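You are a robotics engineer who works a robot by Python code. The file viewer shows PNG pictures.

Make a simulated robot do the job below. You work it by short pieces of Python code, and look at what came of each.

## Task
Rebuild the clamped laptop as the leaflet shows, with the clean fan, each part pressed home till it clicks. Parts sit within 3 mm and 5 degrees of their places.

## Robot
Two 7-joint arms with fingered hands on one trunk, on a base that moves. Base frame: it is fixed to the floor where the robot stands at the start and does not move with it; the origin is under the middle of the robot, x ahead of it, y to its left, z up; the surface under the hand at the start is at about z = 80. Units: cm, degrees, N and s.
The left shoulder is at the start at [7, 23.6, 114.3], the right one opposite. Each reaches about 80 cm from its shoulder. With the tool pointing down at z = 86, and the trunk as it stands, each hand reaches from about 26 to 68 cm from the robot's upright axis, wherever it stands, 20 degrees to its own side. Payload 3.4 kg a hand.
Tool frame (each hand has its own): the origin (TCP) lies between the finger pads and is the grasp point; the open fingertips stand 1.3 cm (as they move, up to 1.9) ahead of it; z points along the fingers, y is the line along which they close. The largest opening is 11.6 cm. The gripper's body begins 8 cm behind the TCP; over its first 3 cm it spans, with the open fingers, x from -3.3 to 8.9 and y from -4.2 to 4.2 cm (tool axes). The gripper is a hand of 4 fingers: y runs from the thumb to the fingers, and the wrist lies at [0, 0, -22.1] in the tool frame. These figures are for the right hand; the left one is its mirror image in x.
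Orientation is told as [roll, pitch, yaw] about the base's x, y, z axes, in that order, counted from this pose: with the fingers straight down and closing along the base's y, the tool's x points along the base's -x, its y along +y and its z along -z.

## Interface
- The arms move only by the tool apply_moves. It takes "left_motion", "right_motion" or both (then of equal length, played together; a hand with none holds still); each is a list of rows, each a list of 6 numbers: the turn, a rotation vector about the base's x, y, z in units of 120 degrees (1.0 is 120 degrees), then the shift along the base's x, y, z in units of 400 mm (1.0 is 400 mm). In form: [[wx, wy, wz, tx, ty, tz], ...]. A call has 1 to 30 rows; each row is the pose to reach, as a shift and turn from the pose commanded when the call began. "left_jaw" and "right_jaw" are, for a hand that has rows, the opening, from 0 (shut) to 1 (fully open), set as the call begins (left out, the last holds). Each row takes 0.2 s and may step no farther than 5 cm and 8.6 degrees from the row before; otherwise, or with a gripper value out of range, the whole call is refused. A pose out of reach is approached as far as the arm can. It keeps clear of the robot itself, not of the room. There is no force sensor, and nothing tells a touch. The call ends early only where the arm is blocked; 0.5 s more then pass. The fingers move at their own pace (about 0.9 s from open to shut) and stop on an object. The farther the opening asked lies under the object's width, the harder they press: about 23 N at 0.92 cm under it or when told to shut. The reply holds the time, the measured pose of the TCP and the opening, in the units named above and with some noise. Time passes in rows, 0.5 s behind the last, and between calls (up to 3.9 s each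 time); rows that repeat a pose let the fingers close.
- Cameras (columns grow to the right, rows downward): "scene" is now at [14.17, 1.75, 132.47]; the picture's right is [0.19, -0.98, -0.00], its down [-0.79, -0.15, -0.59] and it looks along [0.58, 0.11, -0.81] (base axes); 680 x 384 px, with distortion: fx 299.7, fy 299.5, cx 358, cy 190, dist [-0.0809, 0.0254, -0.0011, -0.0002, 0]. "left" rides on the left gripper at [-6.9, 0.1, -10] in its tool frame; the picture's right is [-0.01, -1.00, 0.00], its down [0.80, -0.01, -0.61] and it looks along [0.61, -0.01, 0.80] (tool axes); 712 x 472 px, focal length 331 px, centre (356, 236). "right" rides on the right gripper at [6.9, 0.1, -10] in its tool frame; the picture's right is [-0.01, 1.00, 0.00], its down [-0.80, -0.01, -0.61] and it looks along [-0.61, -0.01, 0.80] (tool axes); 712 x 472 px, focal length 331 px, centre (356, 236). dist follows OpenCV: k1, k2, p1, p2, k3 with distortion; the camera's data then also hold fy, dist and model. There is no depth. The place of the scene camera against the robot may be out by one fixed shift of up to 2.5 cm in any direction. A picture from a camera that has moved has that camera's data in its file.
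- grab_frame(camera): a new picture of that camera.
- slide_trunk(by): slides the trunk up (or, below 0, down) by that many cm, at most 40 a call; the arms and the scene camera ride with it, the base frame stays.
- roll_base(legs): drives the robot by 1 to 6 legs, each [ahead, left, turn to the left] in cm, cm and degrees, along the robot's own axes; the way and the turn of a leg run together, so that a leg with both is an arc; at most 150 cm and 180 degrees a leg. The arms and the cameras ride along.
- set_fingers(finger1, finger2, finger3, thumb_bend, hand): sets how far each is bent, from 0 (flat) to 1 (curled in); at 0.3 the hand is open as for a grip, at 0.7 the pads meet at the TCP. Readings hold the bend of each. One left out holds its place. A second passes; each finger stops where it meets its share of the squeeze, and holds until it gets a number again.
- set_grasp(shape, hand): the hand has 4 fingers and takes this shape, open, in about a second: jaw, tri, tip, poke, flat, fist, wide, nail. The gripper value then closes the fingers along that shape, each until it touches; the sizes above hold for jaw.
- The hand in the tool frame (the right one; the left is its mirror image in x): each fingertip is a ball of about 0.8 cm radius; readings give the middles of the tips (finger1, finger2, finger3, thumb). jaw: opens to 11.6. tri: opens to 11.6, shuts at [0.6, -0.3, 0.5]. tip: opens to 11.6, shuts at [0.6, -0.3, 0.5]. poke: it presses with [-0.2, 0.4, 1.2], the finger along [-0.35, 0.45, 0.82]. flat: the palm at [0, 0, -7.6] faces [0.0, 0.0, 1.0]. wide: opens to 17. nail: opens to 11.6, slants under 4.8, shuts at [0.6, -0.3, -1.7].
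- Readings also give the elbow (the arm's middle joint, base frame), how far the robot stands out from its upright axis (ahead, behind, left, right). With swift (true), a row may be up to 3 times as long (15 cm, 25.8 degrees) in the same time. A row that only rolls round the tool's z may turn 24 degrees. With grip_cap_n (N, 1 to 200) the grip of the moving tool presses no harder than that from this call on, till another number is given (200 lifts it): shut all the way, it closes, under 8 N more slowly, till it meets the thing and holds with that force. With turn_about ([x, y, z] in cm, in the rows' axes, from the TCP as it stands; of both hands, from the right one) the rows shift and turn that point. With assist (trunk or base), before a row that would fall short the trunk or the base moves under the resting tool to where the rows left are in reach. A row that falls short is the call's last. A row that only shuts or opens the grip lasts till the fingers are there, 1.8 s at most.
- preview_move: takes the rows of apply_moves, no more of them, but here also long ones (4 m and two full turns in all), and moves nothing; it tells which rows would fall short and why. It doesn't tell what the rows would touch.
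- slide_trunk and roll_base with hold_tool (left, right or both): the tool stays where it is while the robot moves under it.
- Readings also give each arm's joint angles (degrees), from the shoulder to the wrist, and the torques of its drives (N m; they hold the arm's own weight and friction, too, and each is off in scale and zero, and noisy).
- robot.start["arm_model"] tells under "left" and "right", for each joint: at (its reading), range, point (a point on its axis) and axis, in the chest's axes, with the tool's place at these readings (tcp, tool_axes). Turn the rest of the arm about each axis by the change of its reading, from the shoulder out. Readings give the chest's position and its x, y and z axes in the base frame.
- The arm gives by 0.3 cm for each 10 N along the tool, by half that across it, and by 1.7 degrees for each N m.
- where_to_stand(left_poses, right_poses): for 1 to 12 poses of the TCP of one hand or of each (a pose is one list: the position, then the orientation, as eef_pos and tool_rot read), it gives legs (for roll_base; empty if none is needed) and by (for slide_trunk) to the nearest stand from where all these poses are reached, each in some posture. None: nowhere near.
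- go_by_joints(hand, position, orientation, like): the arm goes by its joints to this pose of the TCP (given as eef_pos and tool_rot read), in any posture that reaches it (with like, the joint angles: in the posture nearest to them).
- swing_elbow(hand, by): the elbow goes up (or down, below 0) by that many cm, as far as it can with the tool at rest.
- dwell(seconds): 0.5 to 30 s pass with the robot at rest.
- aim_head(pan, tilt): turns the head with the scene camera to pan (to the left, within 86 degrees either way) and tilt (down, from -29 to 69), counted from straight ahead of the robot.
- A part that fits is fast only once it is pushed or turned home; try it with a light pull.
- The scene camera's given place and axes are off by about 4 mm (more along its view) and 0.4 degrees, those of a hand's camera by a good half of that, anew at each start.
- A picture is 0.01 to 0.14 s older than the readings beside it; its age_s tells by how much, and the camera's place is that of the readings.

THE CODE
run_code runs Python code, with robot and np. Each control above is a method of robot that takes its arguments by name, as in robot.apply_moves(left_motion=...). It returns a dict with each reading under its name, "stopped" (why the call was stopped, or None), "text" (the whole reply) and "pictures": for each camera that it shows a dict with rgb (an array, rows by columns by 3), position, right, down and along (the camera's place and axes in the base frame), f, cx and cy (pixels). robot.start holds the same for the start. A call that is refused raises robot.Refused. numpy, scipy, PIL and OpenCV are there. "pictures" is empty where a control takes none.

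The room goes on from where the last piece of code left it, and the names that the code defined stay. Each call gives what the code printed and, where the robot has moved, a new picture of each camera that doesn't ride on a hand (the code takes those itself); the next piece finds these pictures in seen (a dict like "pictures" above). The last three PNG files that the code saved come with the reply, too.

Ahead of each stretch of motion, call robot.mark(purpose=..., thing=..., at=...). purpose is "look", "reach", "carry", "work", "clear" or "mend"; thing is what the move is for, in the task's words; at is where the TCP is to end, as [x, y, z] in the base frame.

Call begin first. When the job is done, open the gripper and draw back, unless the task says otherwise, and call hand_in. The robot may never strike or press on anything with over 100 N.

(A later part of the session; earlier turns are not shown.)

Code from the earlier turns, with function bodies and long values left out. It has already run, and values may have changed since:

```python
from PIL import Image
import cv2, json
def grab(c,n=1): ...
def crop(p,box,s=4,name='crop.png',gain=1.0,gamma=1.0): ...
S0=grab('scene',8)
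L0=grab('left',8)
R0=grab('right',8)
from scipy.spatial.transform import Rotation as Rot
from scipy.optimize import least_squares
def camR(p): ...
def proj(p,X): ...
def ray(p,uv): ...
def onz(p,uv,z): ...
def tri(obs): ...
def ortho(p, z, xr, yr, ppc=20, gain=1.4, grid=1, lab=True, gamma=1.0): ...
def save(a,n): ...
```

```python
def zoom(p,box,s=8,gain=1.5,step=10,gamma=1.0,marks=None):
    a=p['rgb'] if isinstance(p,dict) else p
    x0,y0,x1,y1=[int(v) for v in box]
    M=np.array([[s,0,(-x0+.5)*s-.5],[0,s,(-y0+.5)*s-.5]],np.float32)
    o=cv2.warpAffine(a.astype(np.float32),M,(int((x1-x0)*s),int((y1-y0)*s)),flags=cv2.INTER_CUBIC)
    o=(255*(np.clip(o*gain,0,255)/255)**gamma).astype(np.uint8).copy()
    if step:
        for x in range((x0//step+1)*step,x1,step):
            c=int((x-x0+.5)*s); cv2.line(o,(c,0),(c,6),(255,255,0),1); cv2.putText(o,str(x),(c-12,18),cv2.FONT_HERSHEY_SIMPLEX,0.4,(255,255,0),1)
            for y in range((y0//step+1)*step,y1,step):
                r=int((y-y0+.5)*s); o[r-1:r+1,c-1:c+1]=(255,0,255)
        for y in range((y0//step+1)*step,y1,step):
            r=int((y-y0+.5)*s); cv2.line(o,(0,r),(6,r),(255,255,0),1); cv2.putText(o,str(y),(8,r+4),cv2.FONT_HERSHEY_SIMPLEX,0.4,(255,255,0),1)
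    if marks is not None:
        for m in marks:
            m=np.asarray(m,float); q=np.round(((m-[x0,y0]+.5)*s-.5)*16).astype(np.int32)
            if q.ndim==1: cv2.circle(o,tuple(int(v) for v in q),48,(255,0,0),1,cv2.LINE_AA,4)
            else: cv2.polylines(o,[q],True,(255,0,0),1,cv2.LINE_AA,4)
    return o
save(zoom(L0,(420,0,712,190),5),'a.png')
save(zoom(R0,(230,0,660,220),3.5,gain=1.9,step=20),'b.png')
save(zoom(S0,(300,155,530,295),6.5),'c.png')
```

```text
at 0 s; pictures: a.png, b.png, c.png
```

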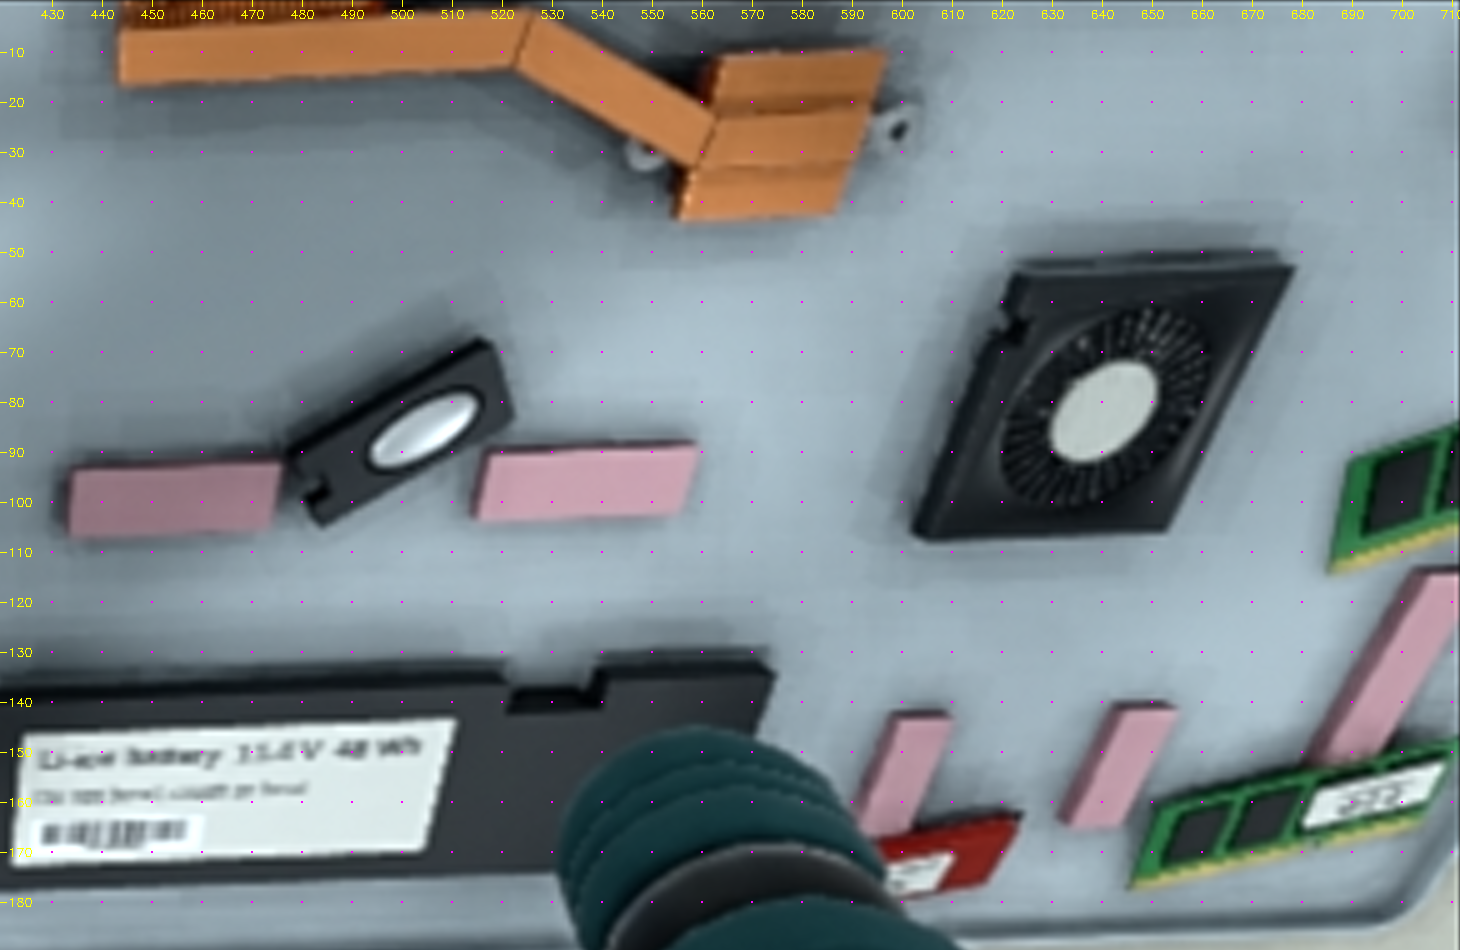

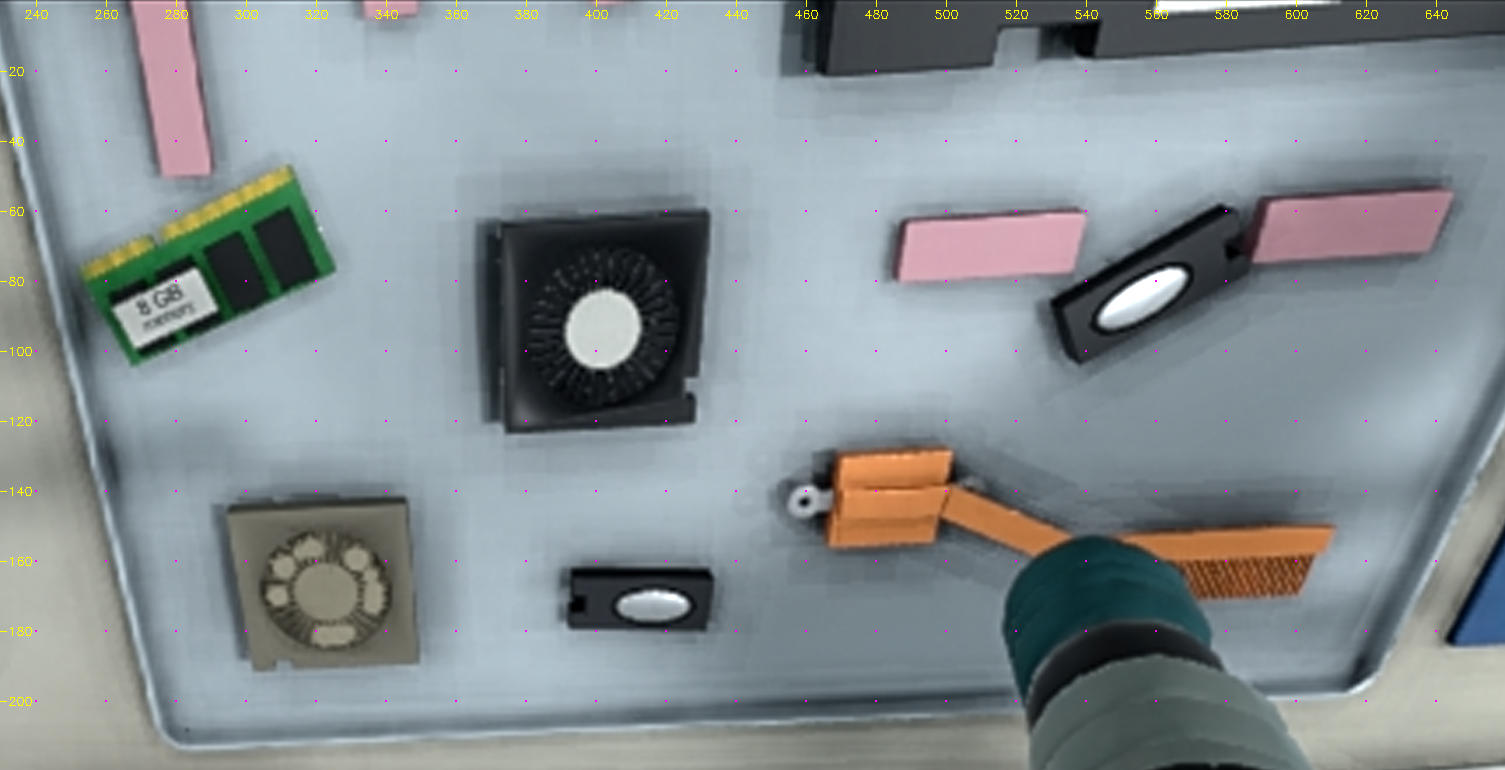

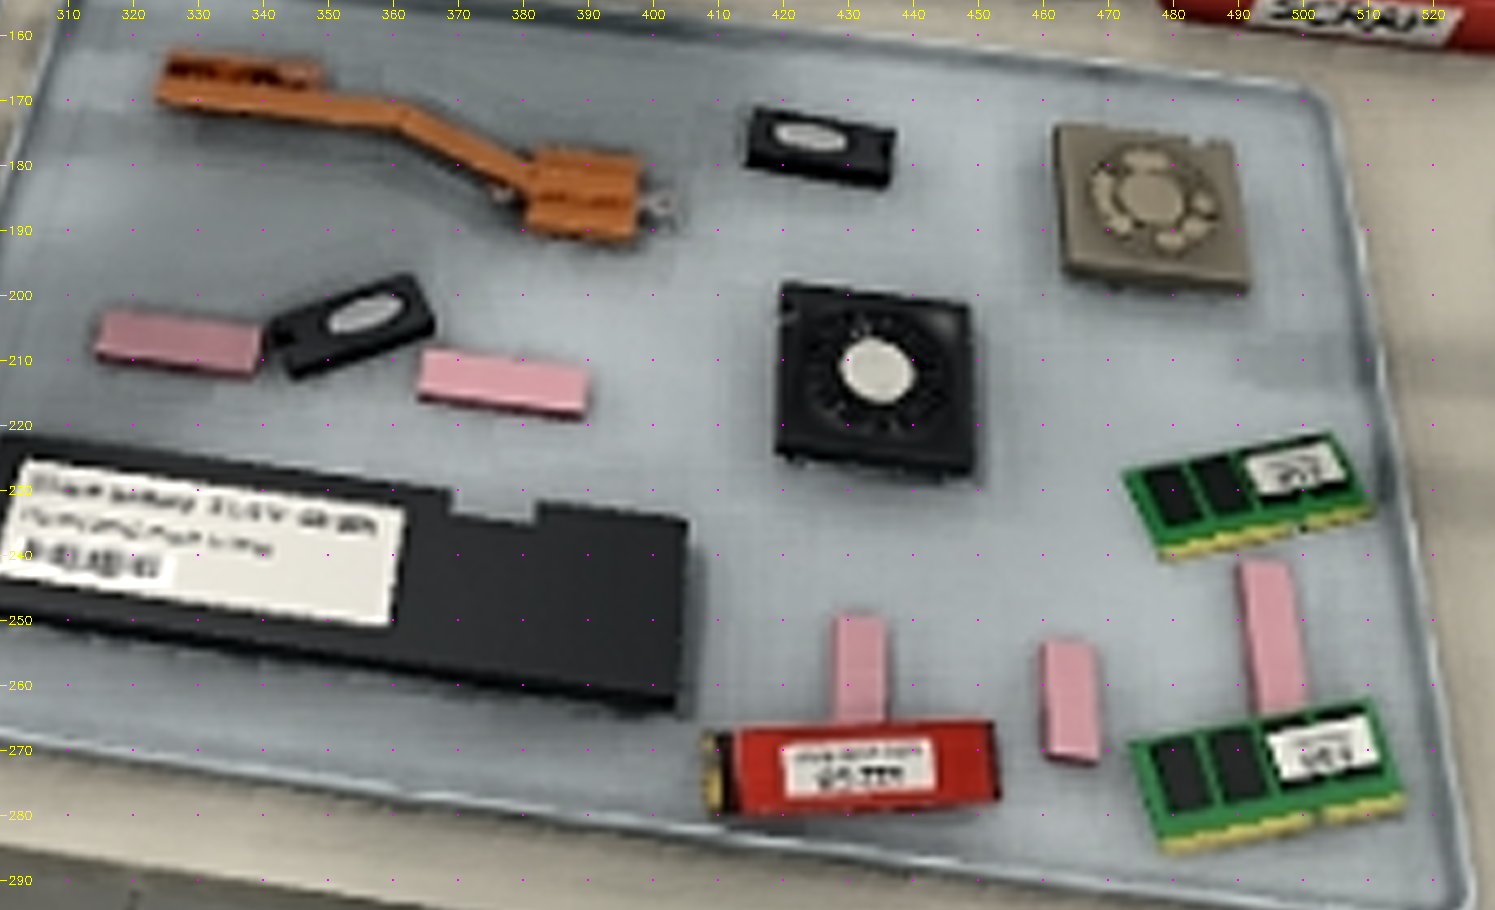

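```python
def zc(box,s): return lambda x,y:np.array([box[0]+x/s-.5,box[1]+y/s-.5])
l=zc((420,0),5); r=zc((230,0),3.5); s=zc((300,155),6.5)
pts={
'hub':(l(1105,412),r(603,329),s(878,370)),
'spkA':(l(424,431),r(1142,298),s(363,314)),
'p2_FR':(l(696,444),r(896,280),s(591,369)),
'p2_NL':(l(478,520),r(1085,211),s(417,395)),
'p2_NR':(l(680,513),r(903,220),s(587,412)),
'p1_NL':(l(69,537),r(1452,190),s(95,352)),
'p1_FR':(l(281,462),r(1252,262),s(262,329)),
'ear':(l(898,129),r(804,502),s(661,204)),
'ram1_NL':(l(1328,574),r(291,166),s(1162,561)),
'ram1_FL':(l(1350,461),r(335,270),s(1123,469)),
'pipeNL':(l(119,87),r(1334,526),s(156,98)),
'plateNR':(l(836,213),r(837,455),s(637,236)),
'plateFR':(l(886,49),r(830,547),s(640,153)),
'batFR':(l(776,674),r(826,76),s(689,521)),
'p5_FL':(l(1419,572),r(212,175),s(1239,561)),
}
X3={}
for k,(a,b,c) in pts.items():
    X,e=tri([(L0,a),(R0,b)]); X3[k]=X
    print(k,X.round(2),e,(proj(S0,X)-c).round(1))
def f(d):
    q=dict(S0); q['position']=S0['position']+d
    return np.concatenate([proj(q,X3[k])-pts[k][2] for k in pts])
res=least_squares(f,np.zeros(3)); print(res.x,res.fun.std())
```

```text
hub [47.94 -6.88 82.22] [array([ 0.75, -0.67]), array([ 0.42, -0.84])] [-1.8  0.1]
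spkA [47.33  8.49 81.58] [array([ 0.91, -1.33]), array([ 1.24, -1.58])] [0.9 1. ]
p2_FR [46.94  1.6  80.98] [array([ 0.96, -1.14]), array([ 0.91, -1.44])] [-1.1  1.1]
p2_NL [45.18  6.38 81.1 ] [array([ 0.86, -1.22]), array([ 1.21, -1.65])] [0.8 0.3]
p2_NR [45.37  1.42 81.05] [array([ 0.98, -1.19]), array([ 1.03, -1.63])] [-0.6  1. ]
p1_NL [44.71 16.37 80.98] [array([ 0.88, -1.71]), array([ 2.24, -2.25])] [1.6 1.2]
p1_FR [46.5  11.54 81.09] [array([ 0.87, -1.42]), array([ 1.48, -1.73])] [1. 1.]
ear [ 5.337e+01 -3.000e-02  8.146e+01] [array([ 0.79, -0.82]), array([ 0.44, -0.73])] [-0.2  1.3]
ram1_NL [ 43.97 -15.5   81.01] [array([ 0.9 , -0.68]), array([ 0.41, -1.11])] [-3.1 -1.8]
ram1_FL [ 46.61 -14.49  80.9 ] [array([ 0.84, -0.63]), array([ 0.36, -0.88])] [-2.8  0. ]
pipeNL [54.08 16.89 81.77] [array([ 1.03, -1.85]), array([ 1.35, -1.44])] [1.1 2.6]
plateNR [51.82  0.69 81.57] [array([ 0.85, -0.92]), array([ 0.55, -0.89])] [-0.7  1.3]
plateFR [54.79  1.   81.69] [array([ 0.79, -0.85]), array([ 0.42, -0.69])] [-1.   2.6]
batFR [41.86 -1.72 82.36] [array([ 1.07, -1.25]), array([ 1.22, -2.16])] [-1.6 -0.9]
p5_FL [ 44.12 -17.63  81.17] [array([ 1.28, -0.9 ]), array([ 0.53, -1.49])] [-3.6 -1.1]
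[ 0.96110338  0.06864901 -1.74962414] 0.5321312367599216
at 0 s; pictures: none, as the robot has not moved
```

```python
S0c=dict(S0); S0c['position']=S0['position']+res.x; SHIFT=res.x.copy()
AM=robot.start['arm_model']
R_DOWN=np.diag([-1.,1,-1])
def rpy2R(r): return Rot.from_euler('xyz',r,degrees=True).as_matrix()@R_DOWN
def R2rpy(R): return Rot.from_matrix(R@R_DOWN.T).as_euler('xyz',degrees=True)
def fk(h,q,chest=(0.32,-0.07,114.39),CA=np.eye(3),full=False):
    m=AM[h]; R=np.eye(3); t=np.zeros(3); P=[]
    for i in range(7):
        a=np.array(m['axis'][i]); a=a/np.linalg.norm(a); p=np.array(m['point'][i])
        P.append(R@p+t)
        Ri=Rot.from_rotvec(a*np.radians(q[i]-m['at'][i])).as_matrix()
        t=R@(p-Ri@p)+t; R=R@Ri
    pos=R@np.array(m['tcp'])+t; Rt=R@np.array(m['tool_axes']).T
    pos=np.array(chest)+CA@pos; Rt=CA@Rt
    if full: return pos,Rt,[np.array(chest)+CA@x for x in P]
    return pos,Rt
print(fk('left',robot.start['left_joint angles']))
for name,poses in {
 'ram1':[[46.5,-18.5,81,0,0,-68]],'ram2':[[37,-18.5,81,0,0,-68]],'ssd':[[35.5,-7,81,0,0,-78]],
 'seats':[[52.5,34,84,0,0,92],[46.5,34,84,0,0,92],[44.5,45.5,84,0,0,92],[49,55.5,84,0,0,0],[38,30,84,0,0,0],[37,57,84,0,0,0]],
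 'cover':[[77,2,84,0,0,92]],
 'all':[[46.5,-18.5,81,0,0,-68],[37,-18.5,81,0,0,-68],[35.5,-7,81,0,0,-78],[52.5,34,84,0,0,92],[44.5,45.5,84,0,0,92],[49,55.5,84,0,0,0],[38,30,84,0,0,0],[37,57,84,0,0,0],[57.5,-5,81,0,0,92]],
 'all+cover':[[46.5,-18.5,81,0,0,-68],[37,-18.5,81,0,0,-68],[35.5,-7,81,0,0,-78],[52.5,34,84,0,0,92],[44.5,45.5,84,0,0,92],[49,55.5,84,0,0,0],[38,30,84,0,0,0],[37,57,84,0,0,0],[57.5,-5,81,0,0,92],[77,2,84,0,0,92]],
 }.items():
    try:
        o=robot.where_to_stand(left_poses=poses); print(name,o['text'])
    except Exception as e: print(name,e)
import inspect
print([m for m in dir(robot) if not m.startswith('_')])
```

```text
(array([ 49.30956591,  26.01084805, 113.70156229]), array([[-1.00000381e+00, -6.56310061e-04,  4.12700399e-03],
       [-6.54144070e-04,  9.99999480e-01,  8.90088303e-04],
       [-4.12749697e-03,  8.88876016e-04, -1.00000363e+00]]))
ram1 legs: [[7.5, -15.0, 0.0]]
by: 0.0
ram2 legs: [[7.5, -7.5, 0.0]]
by: 0.0
ssd legs: []
by: 0.0
seats legs: [[7.5, 7.5, 0.0]]
by: 0.0
cover legs: [[30.0, 0.0, 0.0]]
by: 0.0
all legs: [[22.5, -7.5, 0.0]]
by: 10.0
all+cover legs: [[22.5, -7.5, 0.0], [0.0, 0.0, -15.0]]
by: 10.0
['Refused', 'start']
at 0 s; pictures: scene
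```

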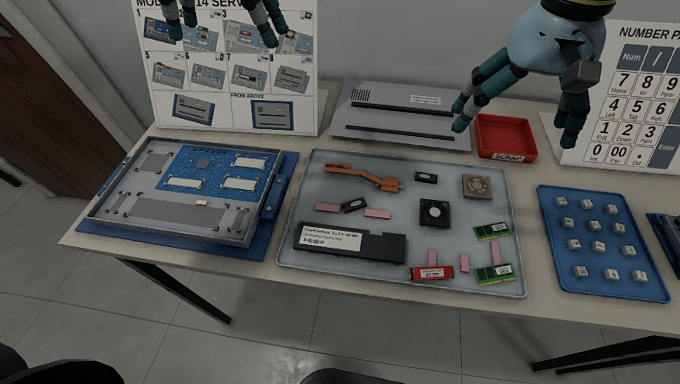

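```python
def rodr(a,th):
    K=np.array([[0,-a[2],a[1]],[a[2],0,-a[0]],[-a[1],a[0],0]]); return np.eye(3)+np.sin(th)*K+(1-np.cos(th))*K@K
AX={h:np.array(AM[h]['axis'])/np.linalg.norm(AM[h]['axis'],axis=1)[:,None] for h in AM}
PT={h:np.array(AM[h]['point']) for h in AM}
def fkj(h,q):
    m=AM[h]; R=np.eye(3); t=np.zeros(3); P=[];A=[]
    for i in range(7):
        a=AX[h][i]; p=PT[h][i]
        P.append(R@p+t); A.append(R@a)
        Ri=rodr(a,np.radians(q[i]-m['at'][i]))
        t=R@(p-Ri@p)+t; R=R@Ri
    pos=R@np.array(m['tcp'])+t; Rt=R@np.array(m['tool_axes']).T
    P=np.array(P);A=np.array(A)
    J=np.vstack([np.cross(A,pos-P).T,A.T*20])
    return pos,Rt,P,J
def ik(h,pos,R,q0,it=150,wide=True):
    lo,hi=np.array(AM[h]['range']).T; q=np.array(q0,float)
    for k in range(it):
        p,Rt,P,J=fkj(h,q)
        e=np.r_[pos-p,20*Rot.from_matrix(R@Rt.T).as_rotvec()]
        Jp=J.T@np.linalg.inv(J@J.T+0.5*np.eye(6))
        dq=np.degrees(Jp@e)
        if wide and k<it-15:
            g=np.exp(-(q-lo)/12)-np.exp(-(hi-q)/12)
            dq+=(np.eye(7)-Jp@J)@g*15
        m=np.abs(dq).max()
        if m>10: dq*=10/m
        q=np.clip(q+dq,lo,hi)
    p,Rt,P,J=fkj(h,q)
    e=np.r_[pos-p,20*Rot.from_matrix(R@Rt.T).as_rotvec()]
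    return q,np.linalg.norm(e),min((q-lo).min(),(hi-q).min()),P
poses={'ram1':[46.5,-18.5,81,0,0,-68],'ram2':[37,-18.5,81,0,0,-68],'ram2h':[37,-18.5,91,0,0,-68],'ssd':[35.5,-7,81,0,0,-78],'fan':[48,-7,81,0,0,92],'spkB':[57.5,-5,81,0,0,-88],
'sRAM1':[52.5,34,84,0,0,92],'sRAM2':[46.5,34,84,0,0,92],'sRAM2h':[46.5,34,93,0,0,92],'sSSD':[44.5,45.5,84,0,0,92],'sfan':[49,55.5,84,0,0,0],'sSpR':[38,30,84,0,0,0],'sSpRh':[38,30,92,0,0,0],'sSpL':[37,57,84,0,0,0],'cover':[77,2,84,0,0,92]}
for b in [(8,-5,0),(10,-8,0),(12,-5,5),(15,-7,8),(22,-7,10)]:
    print(b)
    ch=np.array([0.32+b[0],-0.07+b[1],114.39+b[2]])
    for k,v in poses.items():
        q,e,m,P=ik('left',np.array(v[:3])-ch,rpy2R(v[3:]),robot.start['left_joint angles'],80)
        print('  ',k,q.round(0),'err',round(e,1),'margin',round(m),'elbow',(P[3]+ch).round(0))
```

```text
(8, -5, 0)
   ram1 [  77.  -10.  -98.   73. -100.   81.  -74.] err 0.0 margin 13 elbow [ 41.  11. 108.]
   ram2 [  76.   -9. -100.   91. -104.   83.  -56.] err 0.0 margin 14 elbow [ 41.  11. 108.]
   ram2h [ 97.  -9. -97.  96. -83.  81. -54.] err 0.0 margin 14 elbow [ 41.  11. 118.]
   ssd [  83.   13. -107.  118. -105.   77.  -60.] err 0.0 margin 26 elbow [ 42.  22. 110.]
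   fan [  83.   13. -103.   95.  -98.   76.   86.] err 0.0 margin 36 elbow [ 42.  22. 111.]
   spkB [  82.   10. -100.   73.  -95.   77. -114.] err 0.0 margin 33 elbow [ 42.  20. 110.]
   sRAM1 [ 82.  75. -96. 100. -94.  78.  28.] err 0.0 margin 37 elbow [ 25.  44. 113.]
   sRAM2 [ 79.  87. -94. 115. -97.  77.  31.] err 0.0 margin 29 elbow [ 19.  46. 113.]
   sRAM2h [ 92.  89. -91. 117. -89.  91.  30.] err 0.0 margin 24 elbow [ 18.  46. 115.]
   sSSD [ 78.  96. -93. 102. -92.  75.   9.] err 0.0 margin 40 elbow [ 15.  46. 114.]
   sfan [  79.   83.  -94.   68.  -86.   76. -105.] err 0.0 margin 39 elbow [ 21.  45. 113.]
   sSpR [  73.   99.  -92.  136. -102.   75.  -51.] err 0.0 margin 8 elbow [ 13.  46. 115.]
   sSpRh [ 79. 102. -81. 139. -89.  87. -53.] err 0.0 margin 5 elbow [ 12.  46. 115.]
   sSpL [  77.  106.  -95.   89.  -86.   72. -108.] err 0.0 margin 41 elbow [ 10.  46. 115.]
   cover [ 82. -11. -94.   7. -89.  78.  20.] err 5.4 margin 5 elbow [ 41.  10. 110.]
(10, -8, 0)
   ram1 [  80.   -3. -100.   85. -100.   80.  -68.] err 0.0 margin 20 elbow [ 44.  11. 109.]
   ram2 [  78.   -4. -102.  101. -104.   81.  -50.] err 0.0 margin 19 elbow [ 43.  11. 108.]
   ram2h [ 99.  -4. -98. 106. -83.  79. -50.] err 0.0 margin 19 elbow [ 44.  11. 118.]
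   ssd [  83.   18. -108.  126. -107.   78.  -57.] err 0.0 margin 18 elbow [ 44.  21. 110.]
   fan [  84.   20. -104.  104. -100.   76.   89.] err 0.0 margin 39 elbow [ 43.  22. 111.]
   spkB [  82.   18. -101.   84.  -96.   77. -110.] err 0.0 margin 38 elbow [ 44.  21. 110.]
   sRAM1 [ 81.  81. -95. 102. -94.  77.  23.] err 0.0 margin 38 elbow [ 24.  42. 113.]
   sRAM2 [ 78.  93. -94. 115. -96.  76.  25.] err 0.0 margin 29 elbow [ 18.  43. 114.]
   sRAM2h [ 87.  95. -86. 118. -89.  91.  25.] err 0.0 margin 24 elbow [ 17.  43. 115.]
   sSSD [ 77.  99. -94. 100. -91.  74.   3.] err 0.0 margin 41 elbow [ 15.  43. 115.]
   sfan [  79.   84.  -94.   64.  -84.   76. -111.] err 0.0 margin 39 elbow [ 22.  42. 113.]
   sSpR [  71.  107.  -92.  136. -101.   72.  -59.] err 0.0 margin 8 elbow [ 12.  42. 116.]
   sSpRh [ 75. 111. -78. 139. -88.  85. -61.] err 0.0 margin 5 elbow [ 10.  42. 117.]
   sSpL [  77.  107.  -97.   84.  -84.   72. -114.] err 0.0 margin 40 elbow [ 12.  42. 115.]
   cover [ 82.  -6. -93.  13. -90.  78.  21.] err 3.0 margin 11 elbow [ 44.  10. 111.]
(12, -5, 5)
   ram1 [  68.   -9.  -99.   76. -110.   80.  -69.] err 0.0 margin 14 elbow [ 43.  11. 109.]
   ram2 [  64.  -10. -102.   92. -116.   84.  -52.] err 0.0 margin 13 elbow [ 43.  11. 107.]
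   ram2h [ 86. -11. -99. 100. -95.  83. -47.] err 0.0 margin 12 elbow [ 45.  11. 117.]
   ssd [  73.   11. -110.  119. -117.   79.  -55.] err 0.0 margin 25 elbow [ 45.  21. 110.]
   fan [  75.   13. -104.   99. -108.   75.   92.] err 0.0 margin 36 elbow [ 45.  22. 112.]
   spkB [  75.   12. -101.   80. -102.   74. -107.] err 0.0 margin 35 elbow [ 45.  21. 112.]
   sRAM1 [ 73.  80. -96. 106. -99.  70.  30.] err 0.0 margin 38 elbow [ 26.  45. 117.]
   sRAM2 [  70.   91.  -96.  119. -103.   68.   33.] err 0.0 margin 25 elbow [ 21.  46. 118.]
   sRAM2h [ 81.  96. -90. 125. -94.  82.  31.] err 0.0 margin 19 elbow [ 19.  46. 119.]
   sSSD [ 71. 100. -97. 106. -94.  64.   9.] err 0.0 margin 38 elbow [ 17.  46. 120.]
   sfan [  72.   88.  -96.   74.  -84.   67. -105.] err 0.0 margin 48 elbow [ 23.  46. 118.]
   sSpR [  63.  102.  -97.  139. -113.   64.  -48.] err 0.0 margin 5 elbow [ 16.  46. 120.]
   sSpRh [ 73. 110. -89. 144. -99.  77. -54.] err 0.9 margin 0 elbow [ 13.  45. 122.]
   sSpL [  71.  109. -102.   91.  -84.   61. -110.] err 0.0 margin 38 elbow [ 13.  45. 121.]
   cover [ 77. -12. -94.   7. -90.  75.  21.] err 3.1 margin 5 elbow [ 44.  10. 113.]
(15, -7, 8)
   ram1 [  64.   -5. -102.   84. -115.   79.  -64.] err 0.0 margin 18 elbow [ 46.  11. 110.]
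   ram2 [  59.   -7. -105.   97. -122.   84.  -49.] err 0.0 margin 16 elbow [ 45.  11. 108.]
   ram2h [  80.   -9. -101.  106. -102.   84.  -41.] err 0.0 margin 14 elbow [ 48.  10. 117.]
   ssd [  66.   14. -114.  122. -126.   79.  -52.] err 0.0 margin 22 elbow [ 46.  21. 110.]
   fan [  70.   17. -106.  104. -115.   75.   95.] err 0.0 margin 40 elbow [ 47.  22. 112.]
   spkB [  71.   17. -102.   87. -108.   72. -103.] err 0.0 margin 40 elbow [ 47.  22. 113.]
   sRAM1 [  68.   84.  -97.  108. -101.   64.   28.] err 0.0 margin 36 elbow [ 27.  43. 120.]
   sRAM2 [  65.   95.  -98.  119. -106.   60.   30.] err 0.0 margin 25 elbow [ 22.  44. 122.]
   sRAM2h [ 76. 103. -92. 127. -97.  75.  27.] err 0.0 margin 17 elbow [ 19.  44. 123.]
   sSSD [  66.  102. -100.  104.  -94.   56.    5.] err 0.0 margin 40 elbow [ 19.  44. 123.]
   sfan [  67.   89.  -98.   72.  -80.   60. -110.] err 0.0 margin 49 elbow [ 25.  44. 121.]
   sSpR [  56.  105. -100.  137. -119.   55.  -50.] err 0.0 margin 7 elbow [ 18.  44. 125.]
   sSpRh [  67.  117.  -93.  144. -105.   68.  -59.] err 1.5 margin 0 elbow [ 13.  42. 126.]
   sSpL [  68.  108. -107.   86.  -78.   53. -117.] err 0.0 margin 39 elbow [ 16.  43. 124.]
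   cover [ 73.  -7. -93.  13. -94.  73.  23.] err 0.9 margin 11 elbow [ 48.  10. 115.]
(22, -7, 10)
   ram1 [  57.   -6. -105.   91. -123.   81.  -54.] err 0.0 margin 17 elbow [ 51.  11. 109.]
   ram2 [  49.   -9. -109.   99. -131.   87.  -42.] err 0.0 margin 14 elbow [ 49.  10. 106.]
   ram2h [  69.  -13. -104.  111. -112.   90.  -31.] err 0.0 margin 10 elbow [ 53.   7. 114.]
   ssd [  58.    9. -120.  124. -135.   83.  -42.] err 0.0 margin 20 elbow [ 52.  18. 109.]
   fan [  64.   17. -110.  112. -124.   76.  106.] err 0.0 margin 32 elbow [ 53.  22. 112.]
   spkB [  67.   20. -105.  100. -116.   72.  -91.] err 0.0 margin 42 elbow [ 53.  23. 114.]
   sRAM1 [  61.   94.  -99.  118. -108.   57.   32.] err 0.0 margin 26 elbow [ 30.  44. 124.]
   sRAM2 [  56.  104. -101.  127. -114.   51.   33.] err 0.0 margin 17 elbow [ 26.  44. 126.]
   sRAM2h [  68.  116.  -95.  137. -102.   67.   25.] err 0.0 margin 7 elbow [ 20.  42. 128.]
   sSSD [  60.  110. -104.  111.  -96.   46.    3.] err 0.0 margin 33 elbow [ 23.  43. 127.]
   sfan [  63.   98. -103.   81.  -78.   52. -112.] err 0.0 margin 44 elbow [ 28.  44. 124.]
   sSpR [  44.  112. -105.  142. -134.   44.  -43.] err 0.0 margin 2 elbow [ 23.  43. 129.]
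   sSpRh [  47.  132.  -94.  144. -113.   49.  -61.] err 8.7 margin 0 elbow [ 17.  39. 135.]
   sSpL [  65.  114. -114.   89.  -75.   45. -124.] err 0.0 margin 33 elbow [ 20.  42. 127.]
   cover [ 73.  14. -97.  57. -98.  72.  47.] err 0.0 margin 37 elbow [ 55.  20. 116.]
at 0 s; pictures: none, as the robot has not moved
```

```python
LOG=[]
ST=dict(robot.start)
def upd(o,show=True):
    global ST
    ST=o; LOG.append({k:v for k,v in o.items() if k not in('pictures','text')})
    if show:
        print('t',o['t'],'stopped',o['stopped'])
        for h in ['left','right']:
            print(h,o[h+'_eef_pos'],o[h+'_tool_rot'],'w',o[h+'_width'],'q',o[h+'_joint angles'])
    return o
for p,h in((L0,'left'),(R0,'right')):
    p['tcp']=np.array(robot.start[h+'_eef_pos']); p['rot']=np.array(robot.start[h+'_tool_rot'])
robot.mark(purpose='reach',thing='memory module',at=[59.7,19.2,113.3])
o=upd(robot.roll_base(legs=[[10,-7,0]])); print(o['text'])
robot.mark(purpose='look',thing='leaflet',at=[59.7,19.2,113.3])
o=upd(robot.aim_head(pan=42,tilt=42))
S1=grab('scene',8); L1=grab('left',6); R1=grab('right',6)
save(zoom(S1,(0,0,680,384),2.2,step=0),'a.png')
save(zoom(L1,(0,0,712,472),2,step=0),'b.png')
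save(zoom(R1,(0,0,712,472),2,step=0,gain=1.9),'c.png')
for p in (S1,L1,R1): print({k:v for k,v in p.items() if k!='rgb'})
```

```text
t 2.0 stopped None
left [59.8, 19.4, 113.31] [-0.1, 0.2, 0.0] w 11.58 q [110.5, 45.9, -80.8, 81.7, -78.3, 115.3, -50.3]
right [56.19, -18.05, 106.93] [-0.1, 0.0, 0.1] w 11.59 q [91.3, 30.2, -65.1, 95.1, -86.5, 115.2, 155.8]
t: 2.0
left_eef_pos: [59.8, 19.4, 113.31]
left_tool_rot: [-0.1, 0.2, 0.0]
left_width: 11.58
left_shape: jaw
left_bend: [0.3, 0.3, 0.3, 0.3]
left_fingertips: [[-1.89, 6.58, 0.58], [1.92, 6.64, 0.56], [1.86, -6.64, 0.49], [-1.96, -6.57, 0.58]]
left_joint angles: [110.5, 45.9, -80.8, 81.7, -78.3, 115.3, -50.3]
left_joint torques: [9.54, -1.92, 5.98, 0.67, 0.06, -0.3, -0.28]
left_elbow: [36.67, 34.61, 122.05]
right_eef_pos: [56.19, -18.05, 106.93]
right_tool_rot: [-0.1, 0.0, 0.1]
right_width: 11.59
right_shape: jaw
right_bend: [0.3, 0.3, 0.3, 0.3]
right_fingertips: [[1.91, 6.66, 0.51], [-1.9, 6.61, 0.46], [-1.98, -6.53, 0.45], [1.95, -6.61, 0.54]]
right_joint angles: [91.3, 30.2, -65.1, 95.1, -86.5, 115.2, 155.8]
right_joint torques: [8.41, -0.37, 5.48, -0.22, -0.08, 0.0, -0.07]
right_elbow: [42.29, -42.03, 116.25]
trunk travel left (down, up): [-65.0, 29.0]
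robot x, y, heading: [10.24, -6.67, 0.2]
stands out: [59.2, 26.3, 48.2, 42.4]
chest position: [10.33, -6.82, 114.35]
chest axes: [[1.0, 0.002, -0.0025], [-0.002, 1.0, -0.0008], [0.0025, 0.0008, 1.0]]
head pan, tilt: [10.9, 53.6]
t 3.3 stopped None
left [59.74, 19.3, 113.27] [-0.1, 0.2, 0.0] w 11.58 q [110.4, 45.8, -80.8, 81.7, -78.3, 115.3, -50.4]
right [56.07, -18.11, 106.95] [-0.1, 0.0, 0.1] w 11.59 q [91.3, 30.2, -65.2, 95.0, -86.5, 115.2, 155.8]
{'position': array([2.3150e+01, 3.0000e-02, 1.3441e+02]), 'right': array([ 0.6693, -0.743 , -0.0017]), 'down': array([-0.5   , -0.4487, -0.7407]), 'along': array([ 0.5495,  0.4966, -0.6719]), 'f': 299.7, 'cx': 358.0, 'cy': 190.0, 'fy': 299.5, 'dist': array([-0.0809,  0.0254, -0.0011, -0.0002,  0.    ]), 'model': 'radial', 'age_s': 0.039, 'name': 'scene'}
{'position': array([ 66.66,  19.38, 123.54]), 'right': array([ 1.090e-02, -9.999e-01, -1.000e-04]), 'down': array([-0.7933, -0.0088,  0.6088]), 'along': array([-0.6088, -0.0065, -0.7933]), 'f': 331.4, 'cx': 356.0, 'cy': 236.0, 'age_s': 0.03, 'name': 'left'}
{'position': array([ 49.26, -18.1 , 116.87]), 'right': array([ 7.e-03,  1.e+00, -3.e-04]), 'down': array([ 0.7954, -0.0053,  0.6061]), 'along': array([ 0.606 , -0.0045, -0.7954]), 'f': 331.4, 'cx': 356.0, 'cy': 236.0, 'age_s': 0.047, 'name': 'right'}
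at 3 s; pictures: scene, a.png, b.png, c.png
```

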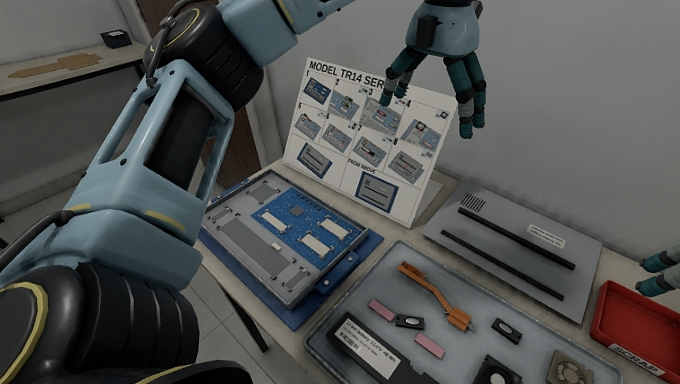

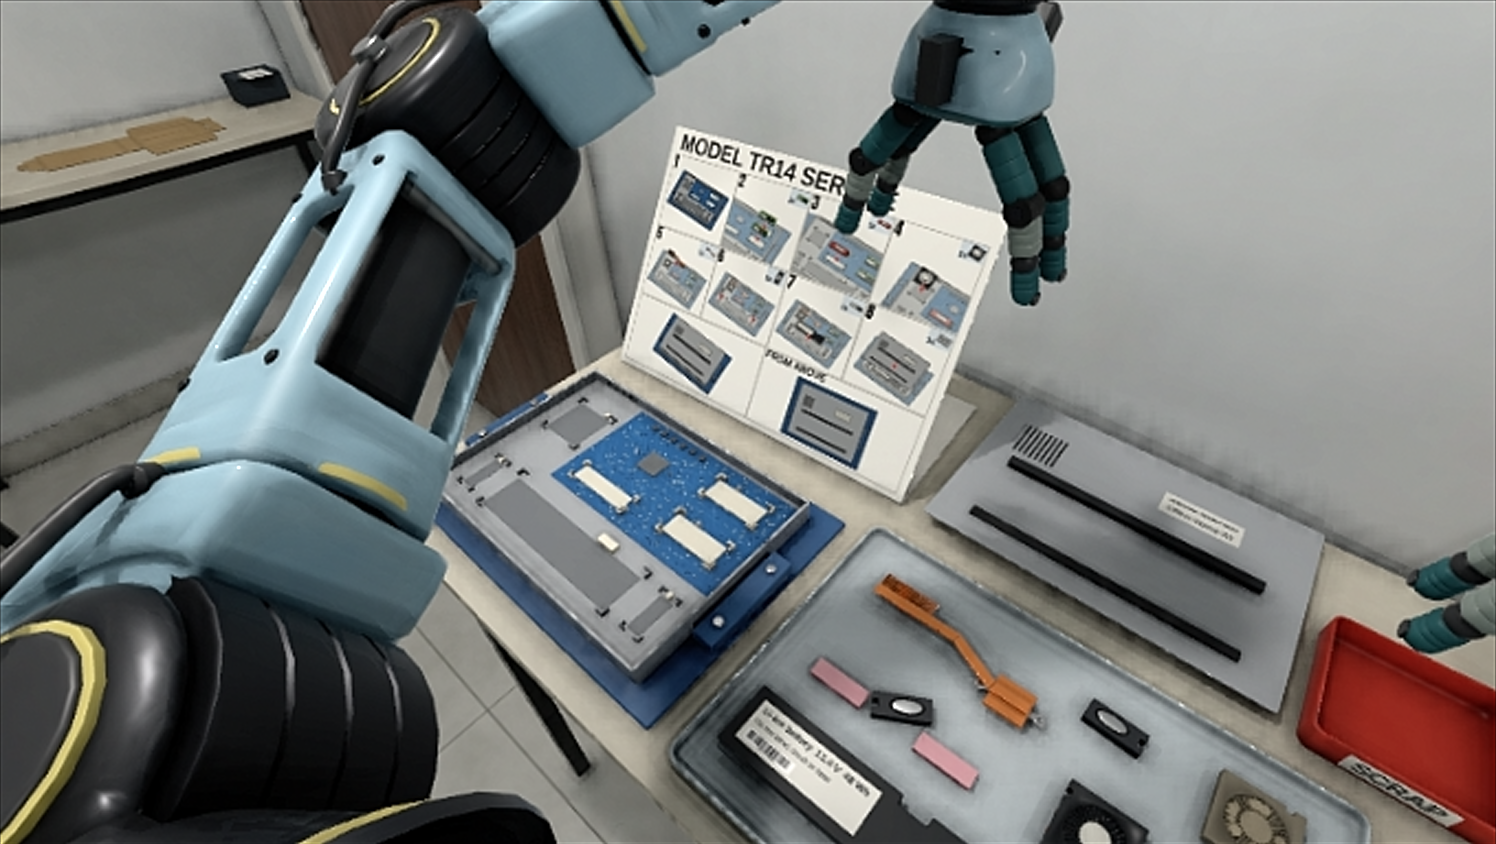

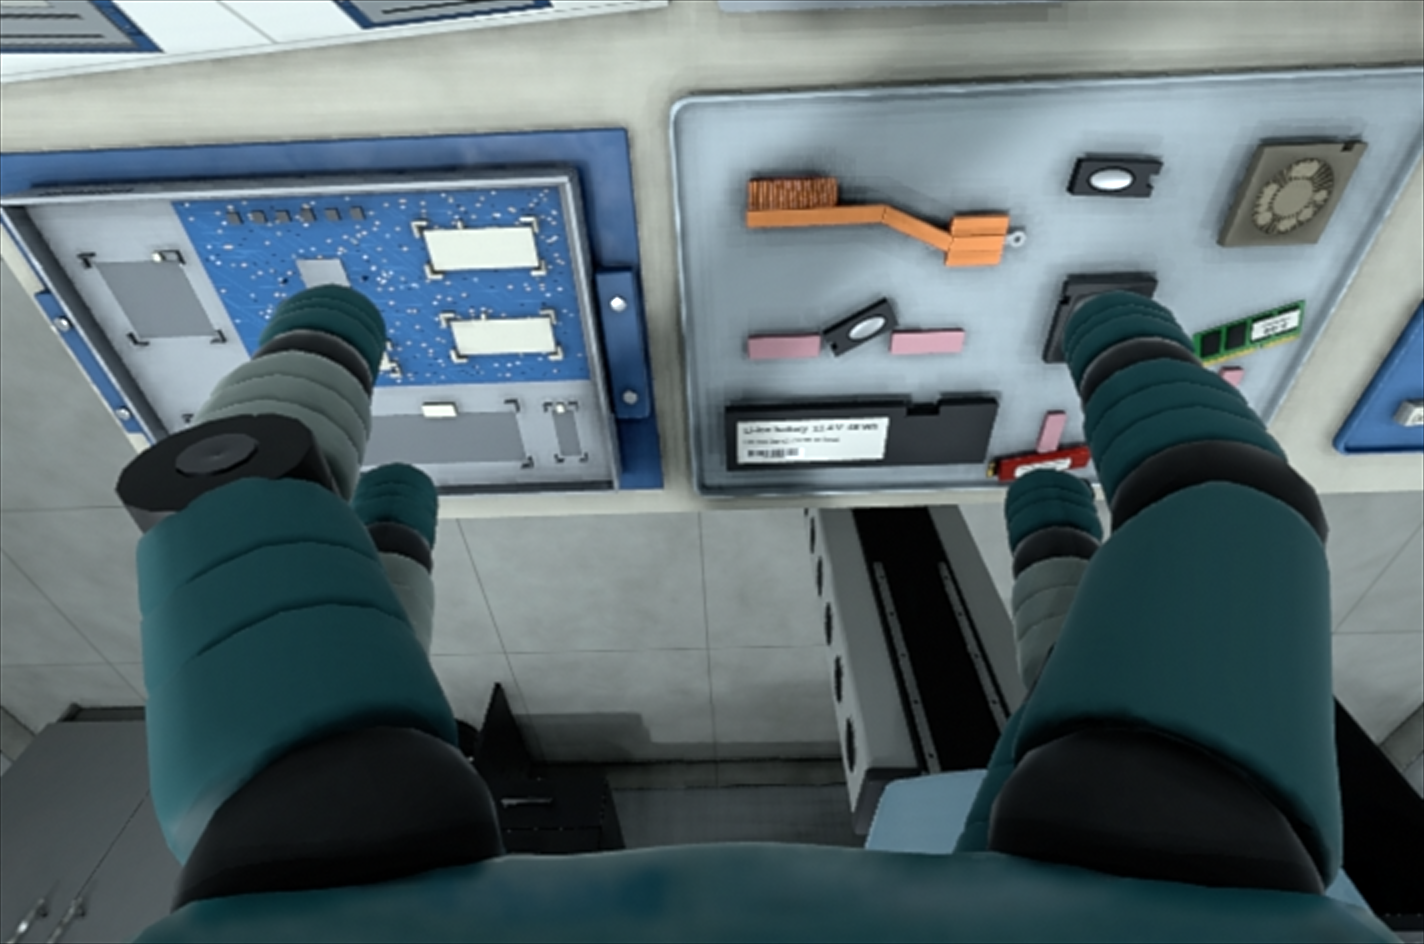

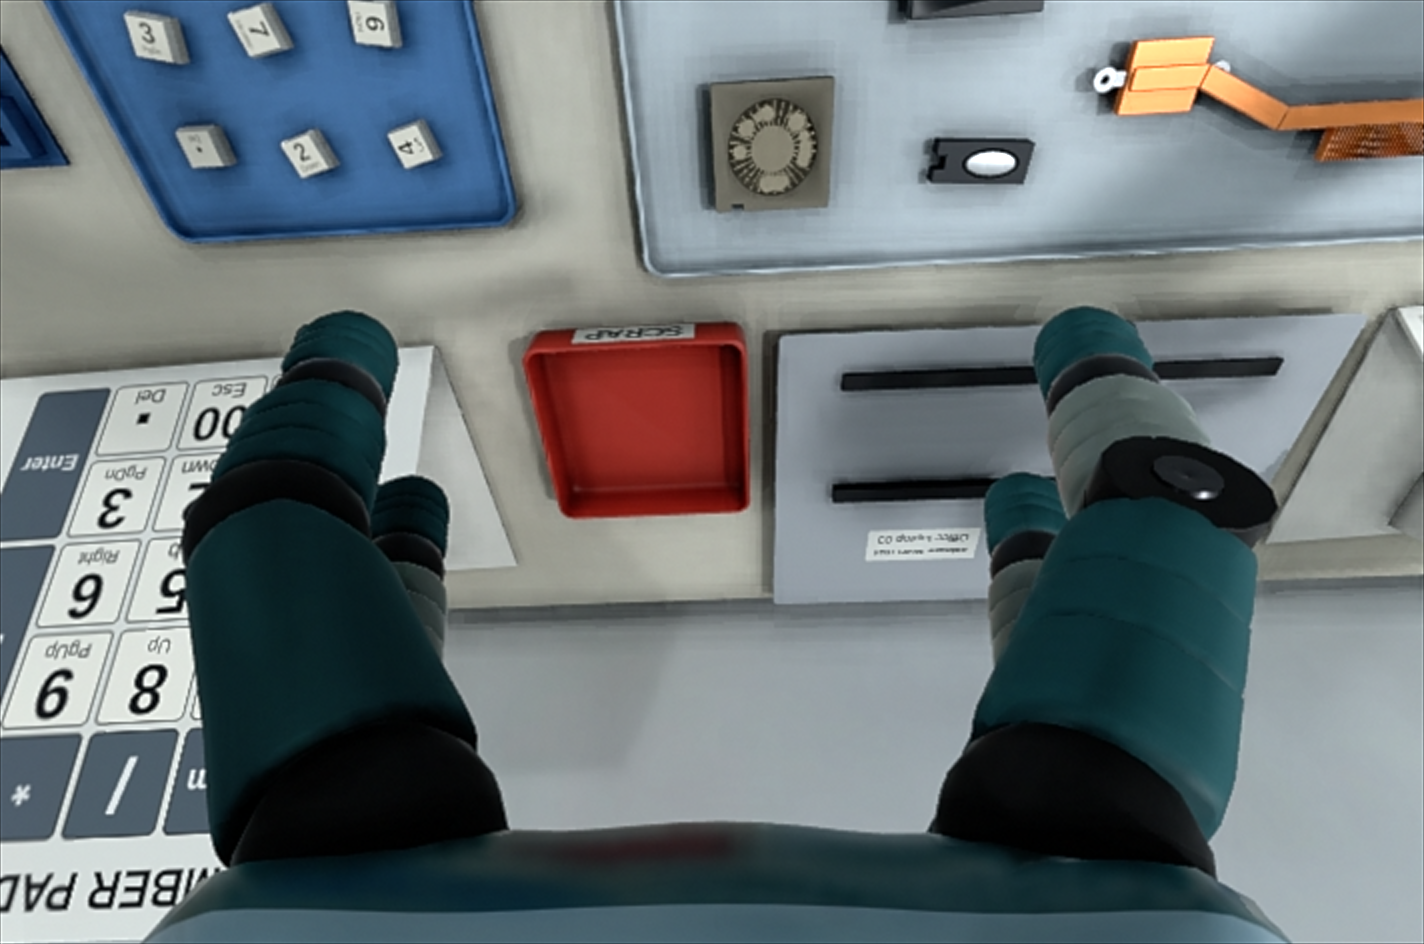

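```python
src=np.float32([[308.5,57.5],[458,96],[410,226],[282.5,163]])
dst=np.float32([[0,0],[1500,0],[1500,1100],[0,1100]])
H=cv2.getPerspectiveTransform(src,dst)
save(cv2.warpPerspective(S1['rgb']*1.4,H,(1500,1100),flags=cv2.INTER_LANCZOS4),'a.png')
for i in range(4):
    g=robot.grab_frame(camera='left'); p=g['pictures']['left']; print(p['position'],p['along'],p['right'],g['taken'],g['text'])
save(zoom(L1,(0,50,360,260),4,gain=1.1),'b.png')
```

```text
[ 66.66  19.38 123.54] [-0.6088 -0.0065 -0.7933] [ 1.090e-02 -9.999e-01 -1.000e-04]  taken
[ 66.66  19.38 123.54] [-0.6088 -0.0065 -0.7933] [ 1.090e-02 -9.999e-01 -1.000e-04]  taken
[ 66.66  19.38 123.54] [-0.6088 -0.0065 -0.7933] [ 1.090e-02 -9.999e-01 -1.000e-04]  taken
[ 66.66  19.38 123.54] [-0.6088 -0.0065 -0.7933] [ 1.090e-02 -9.999e-01 -1.000e-04]  taken
at 3 s; pictures: a.png, b.png
```

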